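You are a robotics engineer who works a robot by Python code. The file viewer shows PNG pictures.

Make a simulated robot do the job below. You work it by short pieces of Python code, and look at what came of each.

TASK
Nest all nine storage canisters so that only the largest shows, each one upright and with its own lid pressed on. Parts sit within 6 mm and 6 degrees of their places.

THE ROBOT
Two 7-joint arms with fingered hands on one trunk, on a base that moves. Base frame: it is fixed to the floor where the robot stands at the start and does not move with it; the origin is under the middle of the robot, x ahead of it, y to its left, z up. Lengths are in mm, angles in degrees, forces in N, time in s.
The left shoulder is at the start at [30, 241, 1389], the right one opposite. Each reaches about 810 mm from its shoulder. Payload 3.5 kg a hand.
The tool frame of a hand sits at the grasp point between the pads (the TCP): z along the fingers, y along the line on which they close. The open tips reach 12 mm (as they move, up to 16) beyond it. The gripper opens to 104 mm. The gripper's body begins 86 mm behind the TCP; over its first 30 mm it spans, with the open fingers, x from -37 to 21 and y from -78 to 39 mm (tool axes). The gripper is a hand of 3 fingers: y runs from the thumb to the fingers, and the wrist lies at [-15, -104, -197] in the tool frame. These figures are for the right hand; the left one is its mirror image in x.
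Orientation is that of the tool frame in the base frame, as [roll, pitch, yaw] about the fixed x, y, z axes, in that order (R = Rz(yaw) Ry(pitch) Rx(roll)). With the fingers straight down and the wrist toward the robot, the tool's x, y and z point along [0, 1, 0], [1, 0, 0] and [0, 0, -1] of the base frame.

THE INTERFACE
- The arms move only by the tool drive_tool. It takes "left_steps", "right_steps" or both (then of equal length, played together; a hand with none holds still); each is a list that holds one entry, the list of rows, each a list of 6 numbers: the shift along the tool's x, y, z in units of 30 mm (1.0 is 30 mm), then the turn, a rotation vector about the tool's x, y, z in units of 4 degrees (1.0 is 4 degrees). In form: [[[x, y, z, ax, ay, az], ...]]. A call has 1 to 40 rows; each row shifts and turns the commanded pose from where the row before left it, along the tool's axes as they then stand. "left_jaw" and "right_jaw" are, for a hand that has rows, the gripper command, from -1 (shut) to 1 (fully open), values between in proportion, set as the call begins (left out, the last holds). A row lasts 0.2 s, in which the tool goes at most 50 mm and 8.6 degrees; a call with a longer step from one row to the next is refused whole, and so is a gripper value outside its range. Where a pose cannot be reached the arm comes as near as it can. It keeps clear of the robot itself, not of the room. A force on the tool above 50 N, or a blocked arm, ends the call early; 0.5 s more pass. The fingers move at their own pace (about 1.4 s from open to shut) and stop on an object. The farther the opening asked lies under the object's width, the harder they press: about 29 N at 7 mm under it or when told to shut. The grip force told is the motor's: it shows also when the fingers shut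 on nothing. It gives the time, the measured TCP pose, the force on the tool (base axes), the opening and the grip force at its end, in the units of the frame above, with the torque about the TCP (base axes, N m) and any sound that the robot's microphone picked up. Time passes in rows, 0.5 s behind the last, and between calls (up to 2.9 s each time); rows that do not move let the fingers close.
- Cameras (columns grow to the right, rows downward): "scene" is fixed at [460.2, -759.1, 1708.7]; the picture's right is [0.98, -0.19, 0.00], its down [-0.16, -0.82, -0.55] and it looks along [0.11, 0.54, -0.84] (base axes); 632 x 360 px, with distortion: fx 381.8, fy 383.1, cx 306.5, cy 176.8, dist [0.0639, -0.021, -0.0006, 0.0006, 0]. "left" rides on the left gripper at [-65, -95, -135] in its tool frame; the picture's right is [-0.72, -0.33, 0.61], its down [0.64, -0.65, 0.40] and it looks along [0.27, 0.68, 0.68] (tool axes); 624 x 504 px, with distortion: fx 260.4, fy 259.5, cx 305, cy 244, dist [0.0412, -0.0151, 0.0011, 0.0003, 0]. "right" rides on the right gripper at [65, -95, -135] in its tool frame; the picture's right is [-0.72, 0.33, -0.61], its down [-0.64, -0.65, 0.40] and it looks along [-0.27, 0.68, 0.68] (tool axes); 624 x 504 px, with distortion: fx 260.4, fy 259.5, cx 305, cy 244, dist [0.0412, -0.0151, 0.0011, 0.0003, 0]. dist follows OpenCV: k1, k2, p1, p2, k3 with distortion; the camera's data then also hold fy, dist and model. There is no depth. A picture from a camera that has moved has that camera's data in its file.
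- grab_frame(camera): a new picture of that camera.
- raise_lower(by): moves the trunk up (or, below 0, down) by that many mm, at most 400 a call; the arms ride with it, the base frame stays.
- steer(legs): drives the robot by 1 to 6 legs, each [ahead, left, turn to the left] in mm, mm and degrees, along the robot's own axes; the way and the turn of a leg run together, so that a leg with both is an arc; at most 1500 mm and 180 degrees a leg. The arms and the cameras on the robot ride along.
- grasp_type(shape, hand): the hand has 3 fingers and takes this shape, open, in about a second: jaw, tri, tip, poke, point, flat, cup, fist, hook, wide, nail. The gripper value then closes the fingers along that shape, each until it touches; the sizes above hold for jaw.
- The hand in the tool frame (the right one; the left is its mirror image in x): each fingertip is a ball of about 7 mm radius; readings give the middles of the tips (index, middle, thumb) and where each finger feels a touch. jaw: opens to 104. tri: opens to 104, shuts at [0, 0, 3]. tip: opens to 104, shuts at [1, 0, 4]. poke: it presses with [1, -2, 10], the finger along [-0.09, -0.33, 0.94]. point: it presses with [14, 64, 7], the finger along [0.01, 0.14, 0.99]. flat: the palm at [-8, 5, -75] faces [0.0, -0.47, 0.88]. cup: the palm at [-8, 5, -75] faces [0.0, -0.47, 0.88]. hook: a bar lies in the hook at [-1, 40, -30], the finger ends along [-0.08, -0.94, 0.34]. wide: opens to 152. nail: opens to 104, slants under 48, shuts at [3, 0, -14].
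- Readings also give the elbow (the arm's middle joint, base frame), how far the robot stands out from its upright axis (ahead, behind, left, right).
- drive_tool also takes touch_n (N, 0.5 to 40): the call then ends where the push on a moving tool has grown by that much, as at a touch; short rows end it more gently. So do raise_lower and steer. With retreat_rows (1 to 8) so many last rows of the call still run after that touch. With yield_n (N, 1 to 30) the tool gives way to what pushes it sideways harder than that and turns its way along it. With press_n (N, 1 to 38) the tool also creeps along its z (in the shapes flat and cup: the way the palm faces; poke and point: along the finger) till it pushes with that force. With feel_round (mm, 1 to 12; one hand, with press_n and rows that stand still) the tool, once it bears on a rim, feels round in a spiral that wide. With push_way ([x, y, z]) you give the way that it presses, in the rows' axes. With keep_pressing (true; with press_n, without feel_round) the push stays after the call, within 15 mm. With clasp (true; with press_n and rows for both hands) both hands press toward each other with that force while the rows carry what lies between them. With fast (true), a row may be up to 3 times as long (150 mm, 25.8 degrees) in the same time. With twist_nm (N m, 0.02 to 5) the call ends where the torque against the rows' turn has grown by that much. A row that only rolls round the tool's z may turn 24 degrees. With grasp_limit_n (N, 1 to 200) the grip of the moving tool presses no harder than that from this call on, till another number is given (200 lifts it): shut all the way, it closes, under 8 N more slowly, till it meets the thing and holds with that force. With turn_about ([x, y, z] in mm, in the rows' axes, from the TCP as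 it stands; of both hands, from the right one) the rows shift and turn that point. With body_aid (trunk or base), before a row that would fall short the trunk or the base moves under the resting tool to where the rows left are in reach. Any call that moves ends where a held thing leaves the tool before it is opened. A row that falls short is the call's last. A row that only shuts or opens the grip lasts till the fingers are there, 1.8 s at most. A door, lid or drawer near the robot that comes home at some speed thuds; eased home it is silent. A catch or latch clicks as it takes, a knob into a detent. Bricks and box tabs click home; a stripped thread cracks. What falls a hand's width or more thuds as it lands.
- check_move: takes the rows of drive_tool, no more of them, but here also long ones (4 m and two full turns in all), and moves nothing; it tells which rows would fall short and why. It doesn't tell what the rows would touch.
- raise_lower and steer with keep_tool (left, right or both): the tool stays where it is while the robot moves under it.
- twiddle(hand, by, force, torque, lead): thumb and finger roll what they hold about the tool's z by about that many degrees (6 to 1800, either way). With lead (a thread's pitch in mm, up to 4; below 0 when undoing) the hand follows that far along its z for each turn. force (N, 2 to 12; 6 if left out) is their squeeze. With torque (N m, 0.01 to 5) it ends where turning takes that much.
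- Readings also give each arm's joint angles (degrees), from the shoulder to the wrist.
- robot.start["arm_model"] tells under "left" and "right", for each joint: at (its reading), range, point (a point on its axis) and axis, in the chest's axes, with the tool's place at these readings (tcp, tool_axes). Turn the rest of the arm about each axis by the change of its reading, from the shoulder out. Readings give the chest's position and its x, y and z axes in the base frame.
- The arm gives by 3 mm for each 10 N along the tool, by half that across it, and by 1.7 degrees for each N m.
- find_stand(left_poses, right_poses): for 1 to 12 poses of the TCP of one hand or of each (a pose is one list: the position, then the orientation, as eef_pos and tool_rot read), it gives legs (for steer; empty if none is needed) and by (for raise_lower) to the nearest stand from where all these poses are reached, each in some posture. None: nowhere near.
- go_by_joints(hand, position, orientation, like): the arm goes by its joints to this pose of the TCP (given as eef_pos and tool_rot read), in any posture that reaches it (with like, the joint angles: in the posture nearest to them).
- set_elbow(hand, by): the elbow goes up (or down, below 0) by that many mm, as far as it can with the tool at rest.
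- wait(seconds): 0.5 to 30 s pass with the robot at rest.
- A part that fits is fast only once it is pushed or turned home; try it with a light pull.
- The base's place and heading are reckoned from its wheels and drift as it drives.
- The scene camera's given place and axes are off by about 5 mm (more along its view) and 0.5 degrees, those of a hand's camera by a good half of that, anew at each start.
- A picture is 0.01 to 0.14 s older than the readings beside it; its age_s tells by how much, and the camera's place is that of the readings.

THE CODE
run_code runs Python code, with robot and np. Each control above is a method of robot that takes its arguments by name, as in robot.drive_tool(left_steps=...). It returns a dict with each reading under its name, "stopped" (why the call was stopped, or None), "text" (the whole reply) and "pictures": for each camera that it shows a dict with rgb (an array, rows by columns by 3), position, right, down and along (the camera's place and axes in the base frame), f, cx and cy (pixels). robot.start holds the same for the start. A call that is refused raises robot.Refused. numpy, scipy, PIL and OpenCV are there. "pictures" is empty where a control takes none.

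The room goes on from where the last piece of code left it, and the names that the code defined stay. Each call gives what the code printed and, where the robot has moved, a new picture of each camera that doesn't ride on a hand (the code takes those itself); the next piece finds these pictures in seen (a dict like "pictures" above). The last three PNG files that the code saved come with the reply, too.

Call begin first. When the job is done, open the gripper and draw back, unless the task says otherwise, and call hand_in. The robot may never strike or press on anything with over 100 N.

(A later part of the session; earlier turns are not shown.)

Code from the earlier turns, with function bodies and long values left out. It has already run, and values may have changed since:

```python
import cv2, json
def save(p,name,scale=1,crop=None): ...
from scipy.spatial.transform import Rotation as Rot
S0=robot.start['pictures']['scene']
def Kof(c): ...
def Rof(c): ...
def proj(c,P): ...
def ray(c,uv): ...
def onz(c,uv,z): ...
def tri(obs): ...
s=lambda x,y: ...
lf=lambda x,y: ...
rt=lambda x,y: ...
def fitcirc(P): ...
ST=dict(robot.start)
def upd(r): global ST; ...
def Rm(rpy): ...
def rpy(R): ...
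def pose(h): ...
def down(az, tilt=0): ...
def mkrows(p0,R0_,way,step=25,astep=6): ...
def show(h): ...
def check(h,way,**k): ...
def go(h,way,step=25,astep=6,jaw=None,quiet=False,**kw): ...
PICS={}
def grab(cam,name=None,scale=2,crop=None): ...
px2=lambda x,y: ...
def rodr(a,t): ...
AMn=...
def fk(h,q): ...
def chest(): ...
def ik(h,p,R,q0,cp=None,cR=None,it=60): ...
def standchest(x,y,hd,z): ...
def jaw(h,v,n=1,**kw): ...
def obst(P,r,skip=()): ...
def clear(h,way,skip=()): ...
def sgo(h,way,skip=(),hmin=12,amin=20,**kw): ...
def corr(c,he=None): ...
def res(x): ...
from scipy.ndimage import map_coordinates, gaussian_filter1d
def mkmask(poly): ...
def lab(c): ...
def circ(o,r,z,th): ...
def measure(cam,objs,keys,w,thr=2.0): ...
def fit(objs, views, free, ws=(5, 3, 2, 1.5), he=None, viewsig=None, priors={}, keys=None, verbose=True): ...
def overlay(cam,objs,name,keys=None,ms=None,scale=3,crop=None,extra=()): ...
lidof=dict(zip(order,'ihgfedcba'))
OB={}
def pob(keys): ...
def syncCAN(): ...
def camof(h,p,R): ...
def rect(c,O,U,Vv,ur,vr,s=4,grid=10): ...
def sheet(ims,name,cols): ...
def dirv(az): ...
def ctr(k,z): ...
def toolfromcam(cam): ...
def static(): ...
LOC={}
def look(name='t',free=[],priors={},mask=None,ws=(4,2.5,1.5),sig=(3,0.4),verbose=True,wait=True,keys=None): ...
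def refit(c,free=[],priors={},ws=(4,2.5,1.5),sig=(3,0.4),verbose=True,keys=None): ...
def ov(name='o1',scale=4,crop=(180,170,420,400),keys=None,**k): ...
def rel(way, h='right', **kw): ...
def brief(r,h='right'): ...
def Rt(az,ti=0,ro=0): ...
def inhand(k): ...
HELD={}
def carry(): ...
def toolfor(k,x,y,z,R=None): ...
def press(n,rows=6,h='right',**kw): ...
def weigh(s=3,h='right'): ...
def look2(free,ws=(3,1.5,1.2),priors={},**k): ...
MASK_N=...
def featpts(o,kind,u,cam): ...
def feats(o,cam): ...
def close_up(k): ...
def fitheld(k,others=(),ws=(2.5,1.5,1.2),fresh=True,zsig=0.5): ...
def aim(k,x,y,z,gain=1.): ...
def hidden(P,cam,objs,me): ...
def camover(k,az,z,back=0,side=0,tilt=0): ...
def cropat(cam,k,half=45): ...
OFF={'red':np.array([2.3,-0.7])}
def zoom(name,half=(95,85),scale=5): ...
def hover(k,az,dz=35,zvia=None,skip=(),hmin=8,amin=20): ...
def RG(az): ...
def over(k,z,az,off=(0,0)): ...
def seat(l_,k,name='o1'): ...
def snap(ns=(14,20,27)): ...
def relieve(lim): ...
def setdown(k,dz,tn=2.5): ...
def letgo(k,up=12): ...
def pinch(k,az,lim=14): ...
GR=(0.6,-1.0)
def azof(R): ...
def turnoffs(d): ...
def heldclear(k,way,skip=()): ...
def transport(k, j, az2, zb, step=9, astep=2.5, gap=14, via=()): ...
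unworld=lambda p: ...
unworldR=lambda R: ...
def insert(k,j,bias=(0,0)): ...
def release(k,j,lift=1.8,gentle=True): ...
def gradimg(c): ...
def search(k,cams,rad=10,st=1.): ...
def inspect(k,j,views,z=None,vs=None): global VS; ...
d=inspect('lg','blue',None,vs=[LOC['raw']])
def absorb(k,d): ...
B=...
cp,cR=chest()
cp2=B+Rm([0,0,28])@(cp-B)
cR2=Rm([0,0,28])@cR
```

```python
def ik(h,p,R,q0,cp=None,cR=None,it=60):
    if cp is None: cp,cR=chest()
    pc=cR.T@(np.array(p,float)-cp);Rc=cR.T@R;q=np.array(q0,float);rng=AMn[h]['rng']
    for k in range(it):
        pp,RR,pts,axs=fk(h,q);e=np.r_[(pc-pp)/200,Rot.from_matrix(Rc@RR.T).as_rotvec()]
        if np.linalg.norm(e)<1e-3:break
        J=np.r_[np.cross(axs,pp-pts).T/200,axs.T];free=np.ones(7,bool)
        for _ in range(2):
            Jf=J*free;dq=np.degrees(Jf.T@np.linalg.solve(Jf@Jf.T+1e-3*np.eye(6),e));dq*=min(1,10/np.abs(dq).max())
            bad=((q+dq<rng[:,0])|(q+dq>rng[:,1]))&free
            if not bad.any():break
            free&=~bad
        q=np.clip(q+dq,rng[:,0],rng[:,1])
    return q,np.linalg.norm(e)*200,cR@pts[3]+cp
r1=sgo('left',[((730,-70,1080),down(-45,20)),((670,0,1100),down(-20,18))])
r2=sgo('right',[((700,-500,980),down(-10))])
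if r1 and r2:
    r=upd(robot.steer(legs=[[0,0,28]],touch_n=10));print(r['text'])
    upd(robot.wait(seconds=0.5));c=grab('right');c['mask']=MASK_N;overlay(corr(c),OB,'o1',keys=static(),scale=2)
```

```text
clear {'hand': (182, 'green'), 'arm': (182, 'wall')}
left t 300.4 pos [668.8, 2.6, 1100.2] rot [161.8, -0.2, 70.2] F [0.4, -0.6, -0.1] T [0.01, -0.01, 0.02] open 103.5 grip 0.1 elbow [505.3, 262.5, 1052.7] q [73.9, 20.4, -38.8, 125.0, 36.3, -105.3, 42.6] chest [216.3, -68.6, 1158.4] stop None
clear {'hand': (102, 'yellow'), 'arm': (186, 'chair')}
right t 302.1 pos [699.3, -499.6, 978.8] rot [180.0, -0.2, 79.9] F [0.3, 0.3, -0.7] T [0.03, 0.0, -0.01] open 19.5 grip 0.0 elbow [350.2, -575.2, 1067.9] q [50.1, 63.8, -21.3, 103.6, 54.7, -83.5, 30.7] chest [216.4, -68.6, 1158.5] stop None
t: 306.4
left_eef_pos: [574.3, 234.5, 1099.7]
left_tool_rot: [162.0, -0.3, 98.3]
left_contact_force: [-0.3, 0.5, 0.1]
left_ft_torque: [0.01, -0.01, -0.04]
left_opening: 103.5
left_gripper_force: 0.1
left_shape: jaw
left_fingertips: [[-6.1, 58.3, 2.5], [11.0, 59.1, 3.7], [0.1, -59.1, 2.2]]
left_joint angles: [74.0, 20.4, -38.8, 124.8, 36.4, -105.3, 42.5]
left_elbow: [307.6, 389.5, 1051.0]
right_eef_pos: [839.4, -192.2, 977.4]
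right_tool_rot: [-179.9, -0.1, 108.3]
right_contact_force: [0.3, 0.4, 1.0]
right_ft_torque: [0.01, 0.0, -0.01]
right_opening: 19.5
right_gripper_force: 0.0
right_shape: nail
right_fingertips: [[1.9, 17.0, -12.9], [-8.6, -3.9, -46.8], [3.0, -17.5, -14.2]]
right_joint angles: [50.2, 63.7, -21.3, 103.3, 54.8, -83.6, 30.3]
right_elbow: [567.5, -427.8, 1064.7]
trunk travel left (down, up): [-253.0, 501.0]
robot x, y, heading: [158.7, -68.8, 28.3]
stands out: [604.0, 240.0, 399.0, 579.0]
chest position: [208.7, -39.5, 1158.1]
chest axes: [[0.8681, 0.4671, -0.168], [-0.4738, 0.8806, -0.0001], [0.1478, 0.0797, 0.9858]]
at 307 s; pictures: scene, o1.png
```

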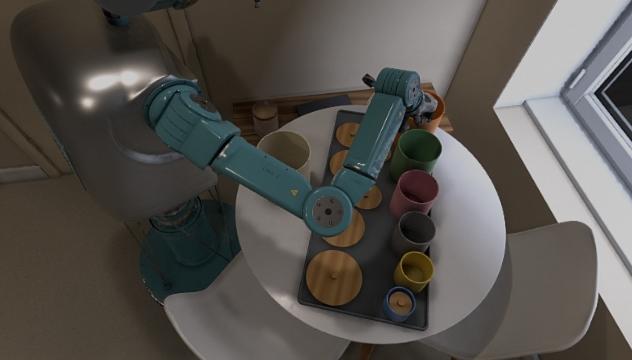

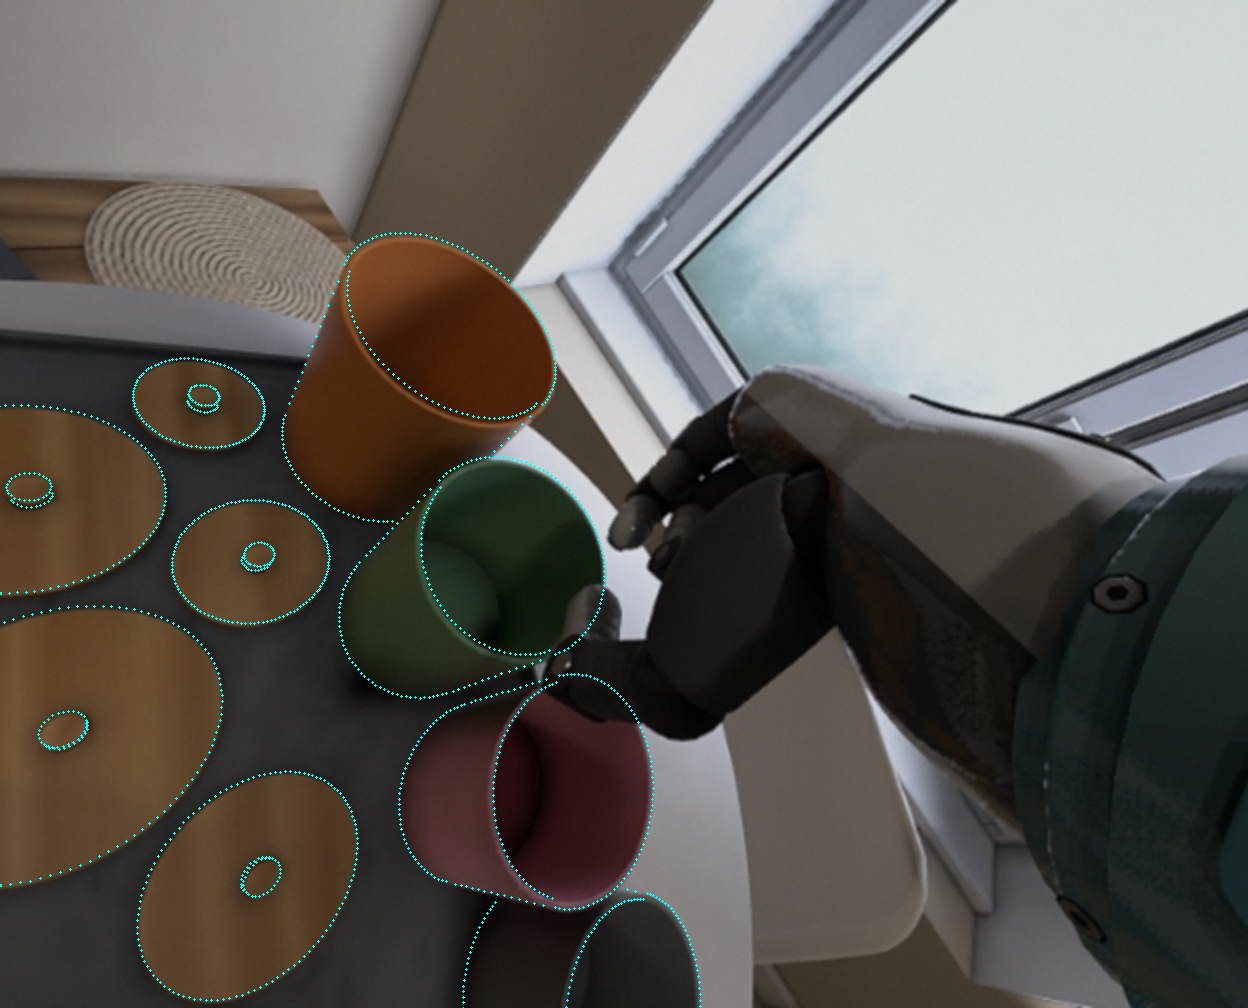

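```python
vs=[]
look(verbose=True,keys=[k for k in static() if k!='orange']);vs.append(LOC['raw'])
for p,a_,ti in(((900,-70,985),30,-15),((800,-20,930),50,-5)):
    r=sgo('right',[(p,down(a_,ti))])
    if r:look(keys=[k for k in static() if k!='orange']);vs.append(LOC['raw'])
cams,M,x=fit(OB,vs,[([k],f) for k in('orange','green') for f in'xyz']+[([k],f) for k in'gdf' for f in'xy'],ws=(4,2,1.2),viewsig=(2,.3),keys=static());pob(['orange','green','g','d','f']);syncCAN()
overlay(cams[1],OB,'o1',keys=static(),scale=2,crop=(0,0,420,504))
def RG(az,ro=None):return Rm([177.8,-2.1+(ROLL if ro is None else ro),90+az])
ROLL=0
for ro in(0,6,10):
    for a_ in(30,40,50,60):
        ROLL=ro;w=over('g',738,a_,GR);print(ro,a_,clear('right',[(np.r_[w[0][:2],930],w[1]),w],skip=('table',)))
ROLL=0
```

```text
n 1036 med|r| 0.127 inl 0.98
tool in model [ 838.34 -191.64  979.83] [-179.92   -0.04  108.25] minus reading [-0.96  0.96  2.53] [-0.05 -0.04 -0.05]
clear {'hand': (95, 'orange'), 'arm': (148, 'beige')}
right t 309.3 pos [900.1, -67.7, 987.3] rot [-164.8, -0.1, 119.9] F [0.3, 0.7, 0.3] T [-0.05, 0.02, -0.01] open 19.5 grip 0.2 elbow [637.5, -240.2, 1108.1] q [84.5, 31.2, -38.4, 53.6, 48.6, -92.2, 5.3] chest [208.7, -39.6, 1158.1] stop None
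n 892 med|r| 0.149 inl 0.96
tool in model [900.33 -68.3  987.1 ] [-164.77    0.08  119.9 ] minus reading [0.03 0.8  2.5 ] [-0.08 -0.01  0.  ]
clear {'hand': (68, 'orange'), 'arm': (103, 'beige')}
right t 311.2 pos [799.3, -19.4, 931.4] rot [-175.0, 0.2, 140.2] F [0.0, -0.7, 0.0] T [0.03, 0.0, 0.0] open 19.5 grip 0.1 elbow [608.0, -303.4, 1023.1] q [61.2, 39.6, -34.1, 93.5, 53.9, -85.4, 8.7] chest [208.7, -39.6, 1158.1] stop None
n 708 med|r| 0.154 inl 0.95
tool in model [798.62 -19.41 931.66] [-174.93    0.5   140.09] minus reading [-0.18 -0.01  0.76] [-0.23 -0.33 -0.01]
n 3046 med|r| 0.109 inl 0.97
orange {'type': 'can', 'x': 945.22, 'y': -47.32, 'z': 890.37, 'r': 65.5, 'h': 153.8, 'w': 3.08}
green {'type': 'can', 'x': 897.6, 'y': -175.38, 'z': 872.29, 'r': 59.0, 'h': 135.8, 'w': 3.08}
g {'type': 'lid', 'x': 859.06, 'y': 21.41, 'z': 743.42, 'r': 32.9, 'h': 0.6, 'kr': 7.62, 'kh': 8.46}
d {'type': 'lid', 'x': 766.34, 'y': -2.65, 'z': 743.42, 'r': 52.4, 'h': 0.6, 'kr': 7.62, 'kh': 8.46}
f {'type': 'lid', 'x': 829.15, 'y': -85.58, 'z': 743.42, 'r': 39.4, 'h': 0.6, 'kr': 7.62, 'kh': 8.46}
0 30 ({'hand': (-4, 'orange'), 'arm': (7, 'beige')}, np.float64(0.0), array([ 51.32,  25.21, -39.73,  63.31,  30.08, -50.66,  22.44]))
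0 40 ({'hand': (-4, 'orange'), 'arm': (14, 'beige')}, np.float64(0.0), array([ 52.15,  25.46, -38.02,  59.93,  40.83, -48.35,   4.82]))
0 50 ({'hand': (-4, 'orange'), 'arm': (18, 'beige')}, np.float64(0.0), array([ 53.89,  24.8 , -36.23,  54.61,  52.03, -48.41, -14.25]))
0 60 ({'hand': (-3, 'orange'), 'arm': (16, 'orange')}, np.float64(0.0), array([ 56.85,  23.11, -34.41,  46.83,  62.08, -50.89, -33.63]))
6 30 ({'hand': (7, 'orange'), 'arm': (6, 'beige')}, np.float64(0.0), array([ 52.54,  24.67, -43.52,  64.29,  23.73, -53.25,  26.38]))
6 40 ({'hand': (7, 'orange'), 'arm': (11, 'beige')}, np.float64(0.0), array([ 52.44,  25.6 , -41.62,  62.69,  33.09, -49.5 ,  10.43]))
6 50 ({'hand': (8, 'orange'), 'arm': (17, 'beige')}, np.float64(0.0), array([ 53.15,  25.77, -39.79,  59.36,  44.02, -47.68,  -7.56]))
6 60 ({'hand': (8, 'orange'), 'arm': (21, 'beige')}, np.float64(0.0), array([ 54.75,  25.01, -37.83,  54.09,  55.12, -48.33, -26.76]))
10 30 ({'hand': (14, 'orange'), 'arm': (5, 'beige')}, np.float64(0.0), array([ 53.43,  24.14, -46.11,  64.54,  19.86, -55.08,  28.58]))
10 40 ({'hand': (15, 'orange'), 'arm': (9, 'beige')}, np.float64(0.0), array([ 52.76,  25.5 , -44.03,  64.07,  28.13, -50.58,  13.77]))
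10 50 ({'hand': (15, 'orange'), 'arm': (14, 'beige')}, np.float64(0.0), array([ 52.86,  26.18, -42.09,  61.92,  38.49, -47.61,  -3.32]))
10 60 ({'hand': (15, 'orange'), 'arm': (20, 'beige')}, np.float64(0.0), array([ 53.77,  26.01, -40.09,  57.98,  49.96, -46.94, -22.21]))
at 312 s; pictures: scene, o1.png
```

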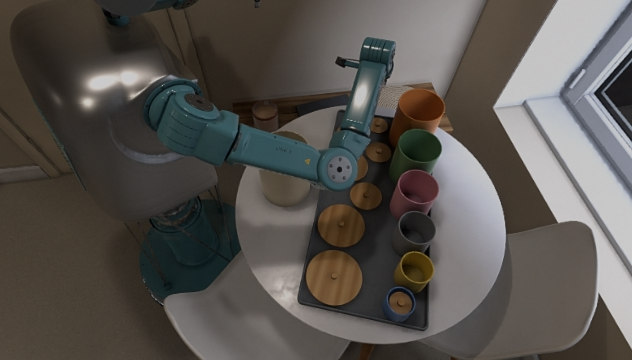

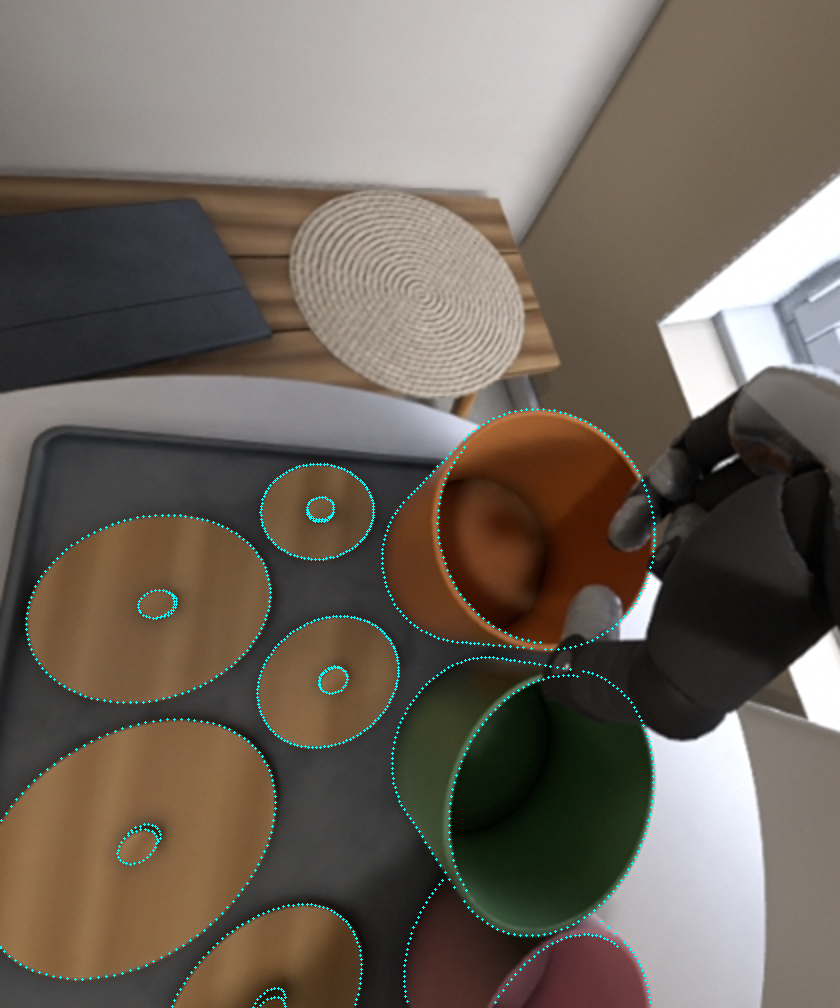

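```python
OB['beige'].update(x=519,y=-149,z=906,h=171.8)
vb=[PICS[k] for k in('c2','c4','n1','v4')]
cams=[corr(c) for c in vb];print(search('beige',cams,10))
cams,M,x=fit(OB,vb,[(['beige'],f) for f in'xyz'],ws=(4,2,1.2),viewsig=(1,.2),keys=list('abcdef')+['beige','gray','pink']);pob(['beige']);syncCAN()
overlay(cams[0],OB,'o1',keys=['beige'],scale=2,crop=(0,0,320,400))
ROLL=8;az=52
w=over('g',900,az,GR);r=sgo('right',[w],hmin=8,jaw=-0.58)
r=upd(robot.set_elbow(hand='right',by=40));show('right')
print(clear('right',[over('g',738,az,GR)],skip=('table',)))
```

```text
[3. 1.]
n 4789 med|r| 0.114 inl 0.95
beige {'type': 'can', 'x': 522.85, 'y': -146.78, 'z': 902.17, 'r': 72.0, 'h': 171.8, 'w': 3.0, 'unsure': 1.0}
clear {'hand': (46, 'orange'), 'arm': (78, 'beige')}
right t 312.9 pos [861.6, 21.4, 900.7] rot [177.7, 5.8, 142.0] F [0.5, 0.5, 0.3] T [0.01, 0.01, -0.02] open 21.1 grip 0.1 elbow [609.8, -264.9, 1017.3] q [63.3, 32.3, -37.3, 78.2, 46.5, -70.5, -1.2] chest [208.7, -39.7, 1158.1] stop None
right t 314.0 pos [861.9, 21.2, 900.8] rot [177.8, 5.8, 141.8] F [0.3, -0.5, -0.2] T [0.0, 0.0, -0.01] open 21.1 grip 0.0 elbow [622.7, -290.4, 1053.5] q [72.1, 39.2, -55.4, 78.4, 55.9, -62.2, 6.2] chest [208.9, -39.5, 1157.6] stop None
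({'hand': (11, 'orange'), 'arm': (42, 'beige')}, np.float64(0.0), array([ 60.34,  31.37, -59.04,  60.13,  52.  , -40.91,  -0.47]))
at 314 s; pictures: scene, o1.png
```

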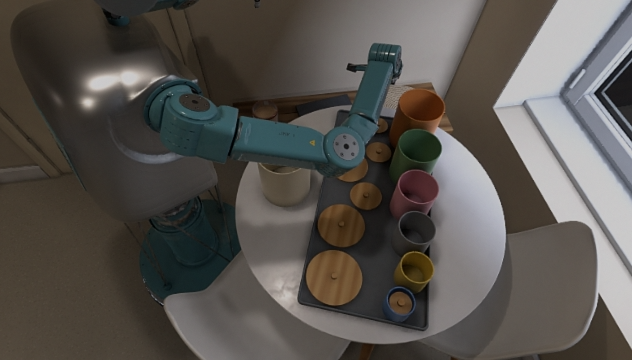

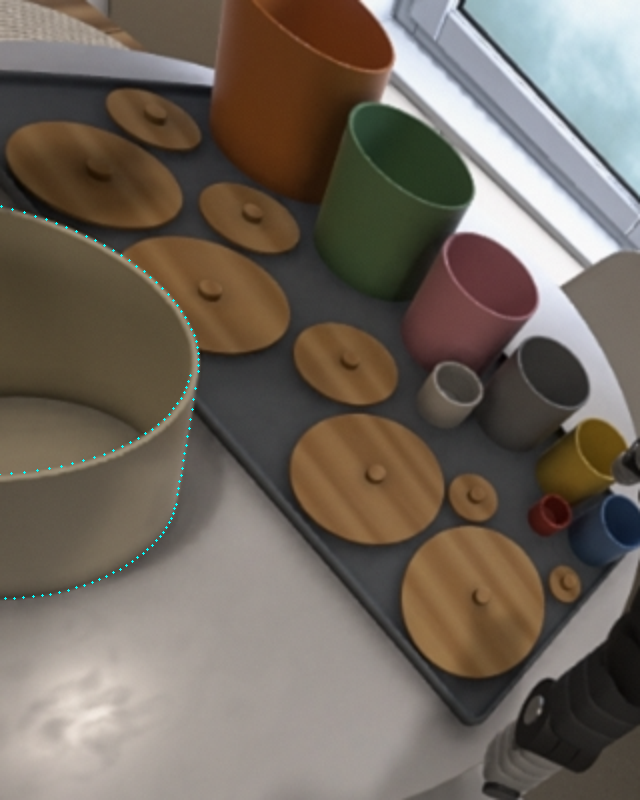

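```python
GR=(1.5,-1.0)
look(verbose=False)
r=rel([over('g',775,az,GR)],step=5,touch_n=4);show('right')
if not r['stopped']:
    look(free=[(['g'],f) for f in'xy'])
    pinch('g',az,14)
    r=rel([(LOC['p']+[0,0,10],None)],step=3);OB['g']['h']=4.
    fitheld('g');zoom('o1')
```

```text
t 320.1 pos [861.5, 20.6, 776.4] F [0.4, 0.9, -0.4] T [-0.03, -0.02, 0.04] open 21.1 grip 0.0 tips [[2.3, 18.2, -12.6], [-8.6, -3.9, -46.8], [2.6, -18.4, -14.9]] stop None
   > right joints allow a turn about the tool's z of: [100.0, -40.0]
right t 320.1 pos [861.5, 20.6, 776.4] rot [177.4, 5.7, 141.9] F [0.4, 0.9, -0.4] T [-0.03, -0.02, 0.04] open 21.1 grip 0.0 elbow [603.9, -270.8, 1008.1] q [62.2, 34.4, -58.5, 66.8, 51.7, -45.6, 2.7] chest [209.9, -39.5, 1158.1] stop None
n 312 med|r| 0.132 inl 0.91
tool in model [861.15  21.31 775.63] [177.46   5.85 141.91] minus reading [-0.25  0.51 -0.97] [-0.02  0.08  0.  ]
touch [861.9, 22.3, 738.3] [None, None, [3.0, -18.9, -6.5]]
g in tool [ 1.53 -1.12 -4.3 ] tilt in tool (about x,y) [2.26 6.01]
t 327.5 pos [861.0, 21.7, 739.6] F [-1.4, -0.9, 4.3] T [0.02, 0.02, 0.01] open 11.1 grip 6.1 tips [[3.2, 11.7, -13.8], [-9.3, -3.0, -57.4], [2.7, -13.9, -15.0]] stop None
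   > right_mean force: [-0.63, -0.56, 3.16]
   > right_touch: [[3.6, 7.8, -10.0], -, [1.2, -9.9, -12.2]]
   > right joints allow a turn about the tool's z of: [90.0, -30.0]
relieved [0.0, -0.46, 0.75]
t 329.1 pos [860.8, 21.7, 739.9] F [0.1, -0.9, 0.7] T [-0.02, 0.01, 0.01] open 10.6 grip 14.1 tips [[3.2, 12.1, -14.0], [-9.3, -3.0, -57.4], [2.7, -13.9, -15.0]] stop None
   > right_mean force: [-0.73, -0.09, 0.73]
   > right_touch: [[2.5, 6.8, -9.3], -, [2.1, -8.5, -10.1]]
   > right joints allow a turn about the tool's z of: [90.0, -30.0]
g in tool [ 0.88 -0.02 -4.47] tilt in tool (about x,y) [2.26 6.08]
t 330.7 pos [861.9, 22.4, 749.1] F [-0.7, -0.6, 1.0] T [-0.02, -0.02, -0.01] open 10.4 grip 13.9 tips [[3.2, 12.2, -12.7], [-9.3, -3.0, -57.4], [2.7, -13.9, -15.0]] stop None
   > right_touch: [[2.5, 7.3, -9.2], -, [1.9, -9.4, -9.7]]
   > right joints allow a turn about the tool's z of: [90.0, -30.0]
n 201 med|r| 0.093 inl 0.97
tool in model [861.13  21.46 748.32] [177.67   6.1  141.95] minus reading [-0.77 -0.84 -0.58] [ 0.17  0.   -0.04]
g in tool [ 0.95 -0.32 -4.26] tilt in tool (about x,y) [1.85 6.77]
g {'type': 'lid', 'x': 859.72, 'y': 21.93, 'z': 752.43, 'r': 32.9, 'h': 4.0, 'kr': 7.62, 'kh': 8.46, 'held': 1.0, 'tx': 0.79, 'ty': 0.26}
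bottom centre [859.71  21.99 748.43]
at 331 s; pictures: scene, o1.png
```

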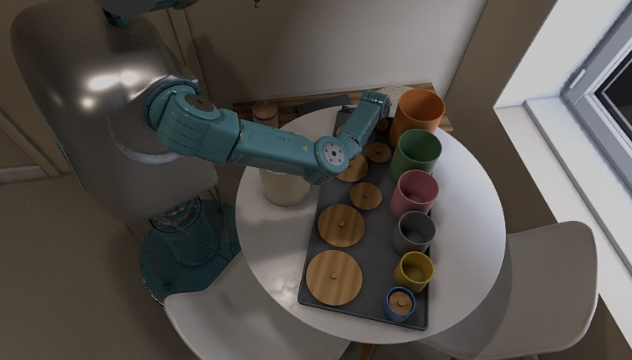

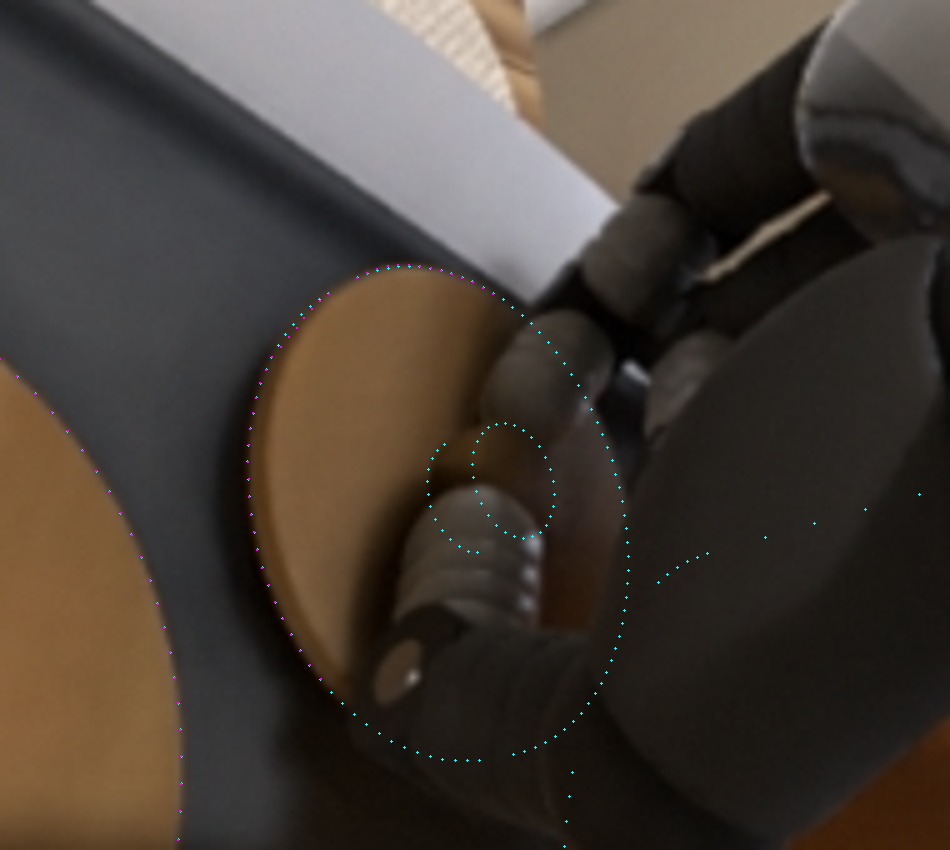

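```python
r=rel([(LOC['p']+[-12,8,25],None)],step=6,quiet=True);carry()
if transport('g','blue',-20,860,step=12,via=((790,-20),(745,-300))):
    fitheld('g',['blue']);seat('g','blue');zoom('o2')
```

```text
every row is in reach {'hand': (22, 'blue'), 'arm': (69, 'beige')} (np.float64(15.1), 'yellow') [ 39.54 110.54 -82.62 100.38  29.35 -25.14  97.52]
t 347.9 pos [732.4, -552.4, 820.4] F [-1.1, -0.1, 0.2] T [0.01, -0.02, -0.04] open 9.4 grip 13.5 tips [[2.6, 11.1, -13.3], [-9.3, -3.0, -57.4], [2.1, -13.6, -14.9]] stop None
   > right_touch: [[2.1, 6.5, -8.6], -, [2.2, -8.8, -11.2]]
   > right joints allow a turn about the tool's z of: [150.0, -90.0]
n 457 med|r| 0.102 inl 0.99
tool in model [ 731.29 -551.47  822.02] [178.63   7.11  69.84] minus reading [ 0.19 -0.37  0.72] [ 0.19 -0.03  0.03]
g in tool [ 1.15 -0.92 -4.42] tilt in tool (about x,y) [1.62 9.59]
g {'type': 'lid', 'x': 730.9, 'y': -549.53, 'z': 826.25, 'r': 32.9, 'h': 4.0, 'kr': 7.62, 'kh': 8.46, 'held': 1.0, 'tx': 2.47, 'ty': -0.61}
blue {'type': 'can', 'x': 729.68, 'y': -550.5, 'z': 800.57, 'r': 33.0, 'h': 63.8, 'w': 3.08}
bottom centre [ 730.95 -549.35  822.25]
n 425 med|r| 0.123 inl 0.98
tool in model [ 729.9  -553.19  810.31] [178.28   9.67  69.81] minus reading [-1.1  -0.39 -1.19] [ 0.06  0.06 -0.21]
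g in tool [ 1.16 -1.15 -4.4 ] tilt in tool (about x,y) [2.2  9.37]
g {'type': 'lid', 'x': 729.34, 'y': -550.99, 'z': 814.41, 'r': 32.9, 'h': 4.0, 'kr': 7.62, 'kh': 8.46, 'held': 1.0, 'tx': -0.07, 'ty': 0.56}
blue {'type': 'can', 'x': 729.55, 'y': -550.54, 'z': 800.57, 'r': 33.0, 'h': 63.8, 'w': 3.08}
bottom centre [ 729.3  -551.    810.41]
t 352.5 pos [730.1, -553.2, 800.7] F [0.1, 0.2, 0.7] T [-0.01, 0.04, 0.01] open 9.4 grip 13.9 tips [[2.6, 11.1, -13.3], [-9.3, -3.0, -57.4], [2.1, -13.6, -14.9]] stop stopped in row 8 (right hand): the force on the tool changed by as much as was asked; the commanded pose now lies on the row's line, as far along as the tool got
   > right_touch: [[2.3, 7.2, -8.6], -, [1.9, -8.5, -10.3]]
   > right joints allow a turn about the tool's z of: [150.0, -110.0]
   > stopped in row 8 (right hand): the force on the tool changed by as much as was asked; the commanded pose now lies on the row's line, as far along as the tool got
lid top over rim 4.361770854317001 offset 0.2842919710582237 0.01660549666598854
at 353 s; pictures: scene, o1.png, o2.png
```

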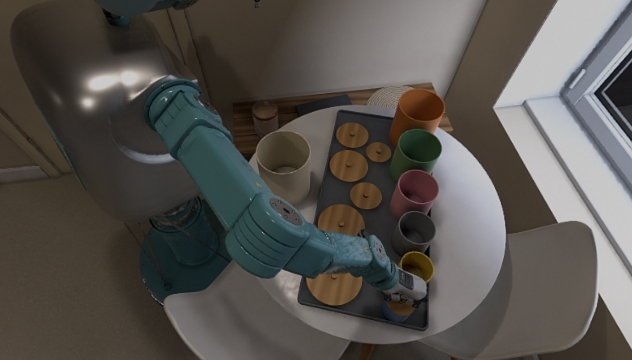

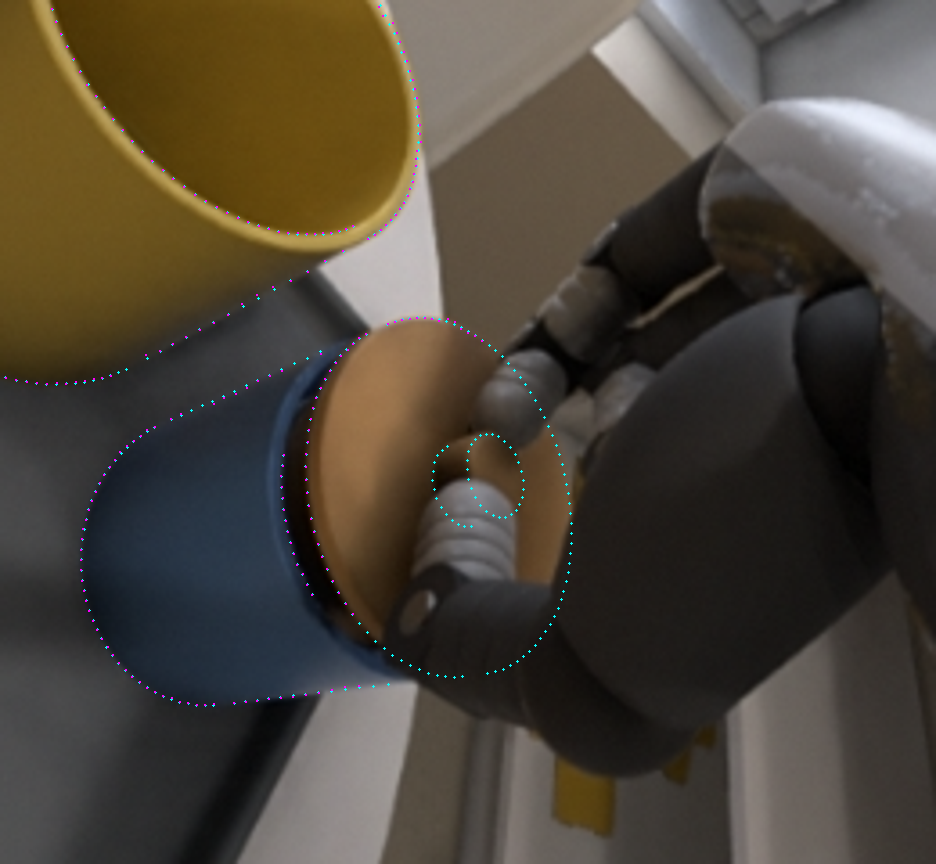

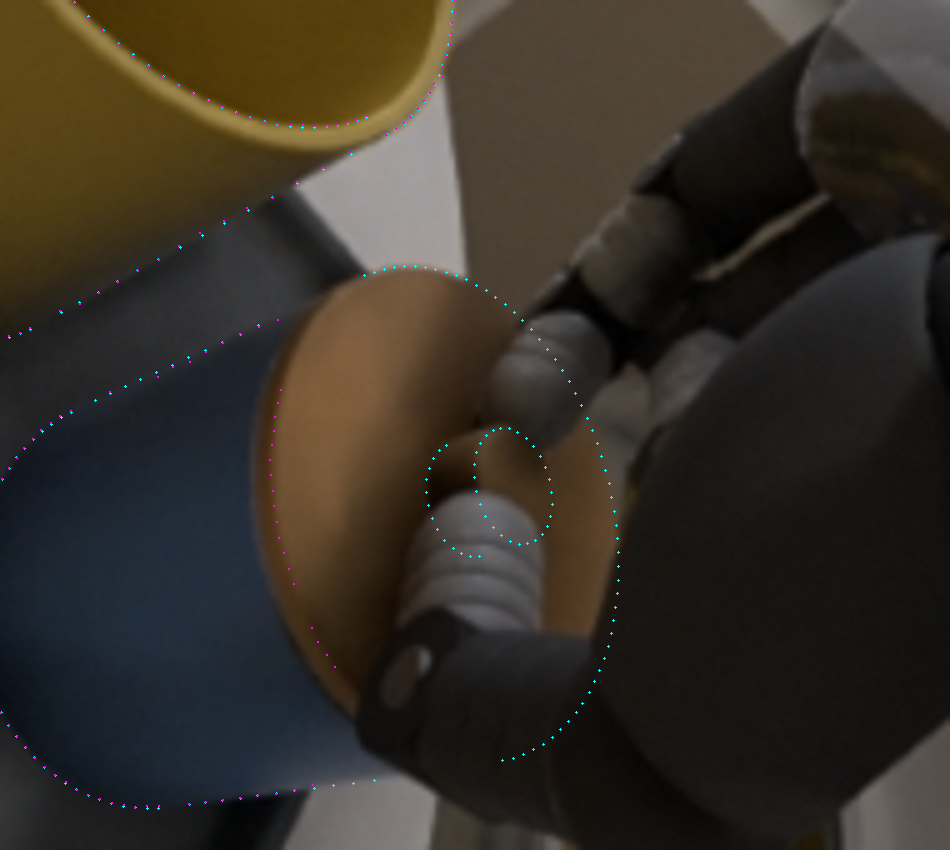

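```python
def press(n,rows=6,h='right',vert=True,quiet=False,**kw):
    p0,R=pose(h)
    if vert:kw['push_way']=[float(a) for a in R.T@np.array([0,0,-1.])]
    r=upd(robot.drive_tool(**{h+'_steps':[[[0.]*6]*rows]},press_n=n,**kw));LOC['p']=LOC['p']+pose(h)[0]-p0
    if not quiet:brief(r,h)
    return r
def finish_lid(k):
    ok=snap();print('snapped',ok)
    if not ok:return False
    press(1.5,rows=12,quiet=True);look(verbose=False);carry();l_=lidof[k]
    letgo(l_,up=16);z=OB[k]['z'];OB[l_].update(x=OB[k]['x'],y=OB[k]['y'],z=z+4.1);close_up(k)
    look(verbose=False,keys=[a for a in static() if a!=k]);search(k,[LOC['cam']],5)
    refit(LOC['raw'],free=[([k],f) for f in'xyz'],ws=(2,1.2),priors={(k,'z'):(z+4.1,0.5)});print('lid top over old rim',OB[k]['z']-z);OB[k]['z']=z+4.1;pob([k]);syncCAN();return True
ROLL=0;GR=(1.0,-1.0);az=-20
if finish_lid('blue'):
    r=rel([over('blue',OB['blue']['z']+25,az,GR)],step=5,quiet=True)
    r=upd(robot.set_elbow(hand='right',by=-90));show('right');look(verbose=False)
    pinch('blue',az,24)
    r=rel([(LOC['p']+[0,0,8],None)],step=2);weigh(4);fitheld('blue');zoom('o1')
```

```text
t 354.6 pos [731.3, -551.5, 800.2] F [-1.8, 1.2, 14.4] T [0.05, 0.04, -0.03] open 10.4 grip 13.5 tips [[3.1, 10.9, -13.6], [-9.3, -3.0, -57.4], [2.1, -13.6, -14.9]] stop None
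   > right_mean force: [-2.07, 0.9, 12.06]
   > right_touch: [[2.1, 6.9, -9.4], -, [2.6, -9.9, -8.9]]
   > right joints allow a turn about the tool's z of: [150.0, -110.0]
   > heard: snap
snapped True
n 444 med|r| 0.141 inl 0.97
tool in model [ 729.73 -552.69  817.15] [177.69   9.65  69.66] minus reading [ 0.13 -0.79  1.55] [-0.11  0.13 -0.16]
lid top over old rim 4.410170307253225
blue {'type': 'closed', 'x': 729.81, 'y': -550.95, 'z': 804.67, 'r': 33.0, 'h': 68.0, 'kr': 7.7, 'kh': 8.5, 'tx': 0.0, 'ty': 0.0, 'extra': 9.0}
right t 363.7 pos [731.3, -553.2, 828.7] rot [177.9, -2.5, 69.9] F [0.1, -0.2, -1.3] T [-0.01, -0.02, 0.0] open 22.2 grip 0.0 elbow [367.4, -543.9, 1142.8] q [99.3, 118.1, -115.6, 97.5, 55.4, -31.9, 51.3] chest [209.7, -40.5, 1159.0] stop None
touch [731.9, -550.7, 800.1] [None, None, [-1.8, -21.1, -7.4]]
blue in tool [ 0.79 -0.71 -4.16] tilt in tool (about x,y) [ 2.47 -2.4 ]
t 371.1 pos [730.6, -550.7, 798.9] F [0.4, -0.2, 2.7] T [0.03, 0.02, 0.06] open 11.3 grip 5.9 tips [[2.7, 12.1, -13.7], [-9.0, -3.2, -58.2], [3.5, -14.3, -15.2]] stop None
   > right_mean force: [-0.71, -0.23, 3.05]
   > right_touch: [[2.1, 7.4, -11.6], -, [2.4, -8.5, -11.5]]
   > right joints allow a turn about the tool's z of: [150.0, -10.0]
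relieved [0.03, -0.44, 0.83]
t 372.9 pos [731.2, -551.0, 800.4] F [0.5, 0.5, 2.0] T [-0.01, 0.02, 0.0] open 9.6 grip 17.2 tips [[3.6, 12.1, -12.5], [-9.0, -3.2, -58.2], [2.1, -14.6, -14.4]] stop None
   > right_mean force: [-0.24, -0.08, 1.12]
   > right_touch: [[2.9, 7.1, -9.3], -, [1.8, -8.3, -10.4]]
   > right joints allow a turn about the tool's z of: [150.0, -10.0]
blue in tool [ 0.57 -0.08 -4.16] tilt in tool (about x,y) [ 2.49 -2.41]
t 374.9 pos [731.9, -552.8, 806.1] F [0.7, -0.7, -0.6] T [0.01, 0.01, 0.0] open 8.6 grip 22.3 tips [[4.3, 11.3, -13.6], [-9.5, -1.3, -59.1], [2.9, -14.2, -14.5]] stop None
   > right_touch: [[3.2, 7.1, -9.9], -, [2.5, -8.5, -10.9]]
   > right joints allow a turn about the tool's z of: [150.0, -10.0]
mean force [-0.07, -0.03, -1.17] grip 23.7 open 8.5
n 413 med|r| 0.111 inl 0.97
tool in model [ 730.81 -552.01  807.08] [177.54  -2.43  70.25] minus reading [-0.99  0.79  1.18] [ 0.14 -0.   -0.04]
blue in tool [ 0.81  1.18 -3.91] tilt in tool (about x,y) [ 4.52 -1.15]
blue {'type': 'closed', 'x': 731.98, 'y': -551.75, 'z': 811.06, 'r': 33.0, 'h': 68.0, 'kr': 7.7, 'kh': 8.5, 'tx': 1.9, 'ty': 1.51, 'extra': 9.0, 'held': 1.0}
bottom centre [ 730.18 -549.5   743.12]
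at 380 s; pictures: scene, o1.png
```

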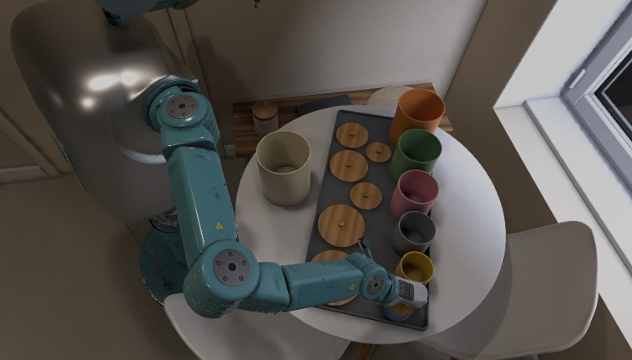

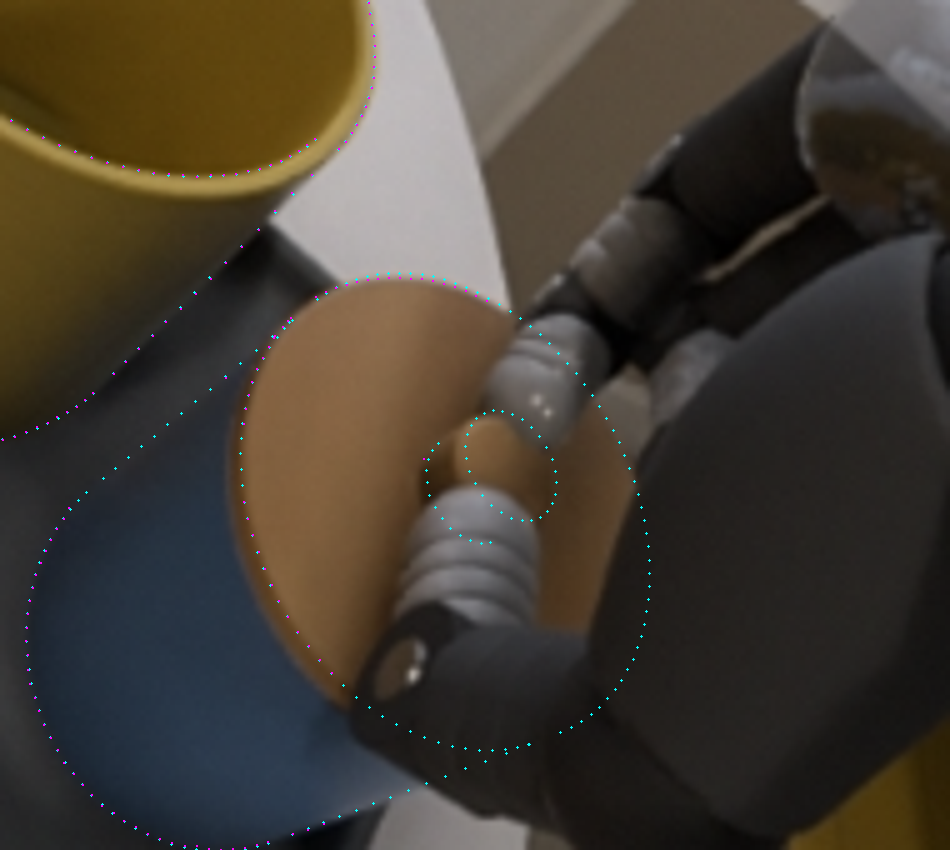

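```python
def chroma(c):
    if 'chr' not in c:
        f=c['rgb'].astype(np.float32)+6;c['chr']=f/f.sum(2,keepdims=True)*250
    return c['chr']
_featpts2=featpts
def featpts(o,kind,u,cam):
    if kind=='topn':return circ(o,o['r']-0.3,o['z'],u)
    return _featpts2(o,kind,u,cam)
_feats=feats
def feats(o,cam):
    F=_feats(o,cam)
    if o['type']=='closed' or (o['type']=='lid' and o['h']>2):
        C=np.array(cam['position']);az=np.arctan2(C[1]-o['y'],C[0]-o['x']);D=np.hypot(C[1]-o['y'],C[0]-o['x']);n=int(np.clip(o['r']*3,60,120))
        th=np.linspace(0,2*np.pi,n,endpoint=False);near=th[D*np.cos(th-az)>o['r']]
        if len(near):F=F+[('topn',near)]
    return F
def measure(cam,objs,keys,w,thr=2.0):
    L0_=lab(cam);H,W=L0_.shape[:2];out=[];sv=np.arange(-w-1.5,w+1.51,0.25)
    for k in keys:
        o=objs[k]
        for kind,u in feats(o,cam):
            useC=kind=='seam' or (kind=='bot' and o['type']=='lid' and o['h']>2)
            L=chroma(cam) if useC else L0_
            P=featpts(o,kind,u,cam);dep=(P-cam['position'])@Rof(cam)[2];rr=np.linalg.norm(P-cam['position'],axis=1)
            uv=np.nan_to_num(proj(cam,P),nan=-1e4,posinf=-1e4,neginf=-1e4);tg=proj(cam,featpts(o,kind,u+1e-3,cam))-uv;tg/=np.linalg.norm(tg,axis=1,keepdims=True)+1e-12;nr=np.c_[tg[:,1],-tg[:,0]]
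            ok=(dep>0.45*rr)&(uv[:,0]>w+2)&(uv[:,0]<W-w-3)&(uv[:,1]>w+2)&(uv[:,1]<H-w-3)&~hidden(P,cam,objs,k)
            if cam.get('mask') is not None:
                ii=np.clip(np.round(uv),0,[W-1,H-1]).astype(int);ok&=~cam['mask'][ii[:,1],ii[:,0]]
            if not ok.any():continue
            u,uv,tg,nr=u[ok],uv[ok],tg[ok],nr[ok]
            G=uv[:,None,None,:]+sv[None,:,None,None]*nr[:,None,None,:]+np.array([-1,0,1.])[None,None,:,None]*tg[:,None,None,:]
            pr=np.stack([map_coordinates(L[...,j],[G[...,1],G[...,0]],order=1,mode='nearest').mean(2) for j in range(3)],-1)
            g3=gaussian_filter1d(pr,2.0,axis=1,order=1)*4
            if kind=='topn':
                sgn=np.sign(((proj(cam,[o['x'],o['y'],o['z']])-uv)*nr).sum(1));g=np.maximum(g3[...,0]*sgn[:,None],0)*1.5
            else:g=np.linalg.norm(g3,axis=2)
            pk=(g[:,1:-1]>=g[:,:-2])&(g[:,1:-1]>g[:,2:])&(np.abs(sv[1:-1])<=w)[None]
            sc=g[:,1:-1]*pk*np.exp(-0.5*(sv[1:-1]/(0.8*w))**2)[None];j=sc.argmax(1)+1;I=np.arange(len(u))
            a,b,c_=g[I,j-1],g[I,j],g[I,j+1];off=sv[j]+0.25*0.5*(a-c_)/np.minimum(a-2*b+c_,-1e-9)
            good=(sc.max(1)>0)&(b>thr)
            if good.any():out.append(dict(k=k,kind=kind,u=u[good],uv=(uv+off[:,None]*nr)[good],n=nr[good],wt=np.clip(b[good]/8,0.3,1)*(0.6 if useC else 1)))
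    return out
HELD['blue']=(np.array([1.8,-0.5,-4.2]),0);OB['blue'].update(tx=0.,ty=0.);carry();fitheld('blue',fresh=False);zoom('o1')
if transport('blue','yellow',-15,835):
    fitheld('blue',['yellow']);zoom('o2',half=(130,120),scale=3.8)
```

```text
n 446 med|r| 0.116 inl 1.0
tool in model [ 730.82 -552.01  807.06] [177.55  -2.43  70.26] minus reading [-0.98  0.79  1.16] [ 0.14 -0.   -0.04]
blue in tool [ 1.71 -0.83 -4.13] tilt in tool (about x,y) [ 2.48 -2.14]
blue {'type': 'closed', 'x': 730.39, 'y': -550.23, 'z': 811.22, 'r': 33.0, 'h': 68.0, 'kr': 7.7, 'kh': 8.5, 'tx': 0.28, 'ty': -0.07, 'extra': 9.0, 'held': 1.0}
bottom centre [ 730.47 -549.9   743.22]
every row is in reach {'hand': (42, 'yellow'), 'arm': (158, 'blue')} (np.float64(14.0), 'yellow') [ 94.33 110.56 -99.35 100.78  61.08 -43.74  49.07]
t 380.5 pos [732.3, -550.9, 816.5] F [0.2, -0.3, -0.6] T [0.02, 0.01, 0.0] open 0.1 grip 11.4 tips [[3.9, 5.3, -13.2], [-8.8, -3.8, -48.3], [1.9, -6.9, -14.8]] stop stopped in row 3 (right hand): the held thing left the tool; the commanded pose is now the measured one
   > right joints allow a turn about the tool's z of: [160.0, -10.0]
   > stopped in row 3 (right hand): the held thing left the tool; the commanded pose is now the measured one
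at 380 s; pictures: scene, o1.png
```

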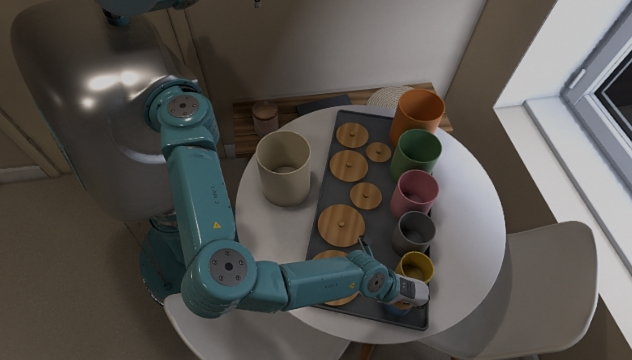

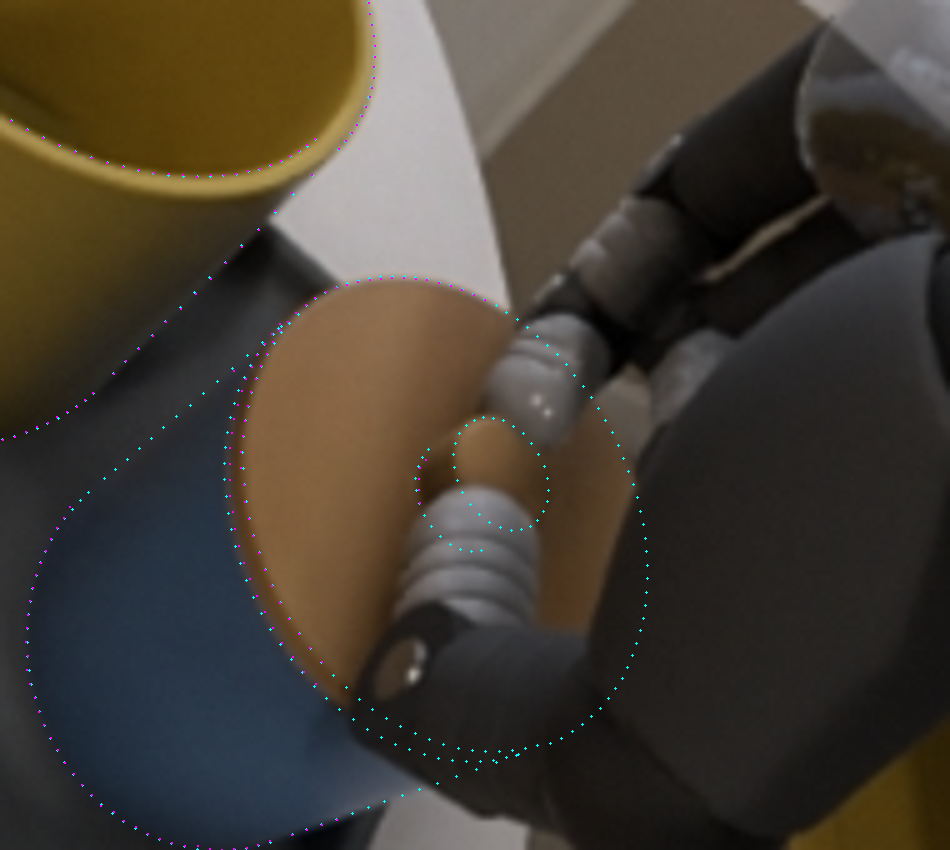

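```python
HELD.clear();OB['blue'].pop('held');OB['blue'].update(z=804.7,tx=0.,ty=0.)
c=grab('right');save(c,'o1.png',5,(205,190,395,360))
r=jaw('right',-0.58)
r=rel([(LOC['p']+[0,0,35],None)],step=8)
look(verbose=False,keys=[a for a in static() if a!='blue']);print(search('blue',[LOC['cam']],14))
refit(LOC['raw'],free=[(['blue'],f) for f in('x','y','z','tx','ty')],ws=(2,1.2),priors={('blue','z'):(804.7,0.5)});pob(['blue']);zoom('o2',half=(130,120),scale=3.8)
```

```text
t 382.8 pos [731.1, -549.7, 851.6] F [-0.4, -0.3, -0.8] T [-0.04, 0.01, -0.01] open 20.4 grip 0.1 tips [[2.3, 18.5, -13.4], [-9.4, -3.3, -47.2], [3.1, -18.5, -14.7]] stop None
   > right joints allow a turn about the tool's z of: [160.0, -10.0]
[ 5. 12.]
n 566 med|r| 0.109 inl 0.99
tool in model [ 730.8  -551.05  853.5 ] [177.54  -2.36  70.24] minus reading [-0.3  -1.05  2.  ] [-0.03  0.05 -0.16]
blue {'type': 'closed', 'x': 735.59, 'y': -537.93, 'z': 805.27, 'r': 33.0, 'h': 68.0, 'kr': 7.7, 'kh': 8.5, 'tx': -0.09, 'ty': 0.2, 'extra': 9.0}
at 383 s; pictures: scene, o1.png, o2.png
```

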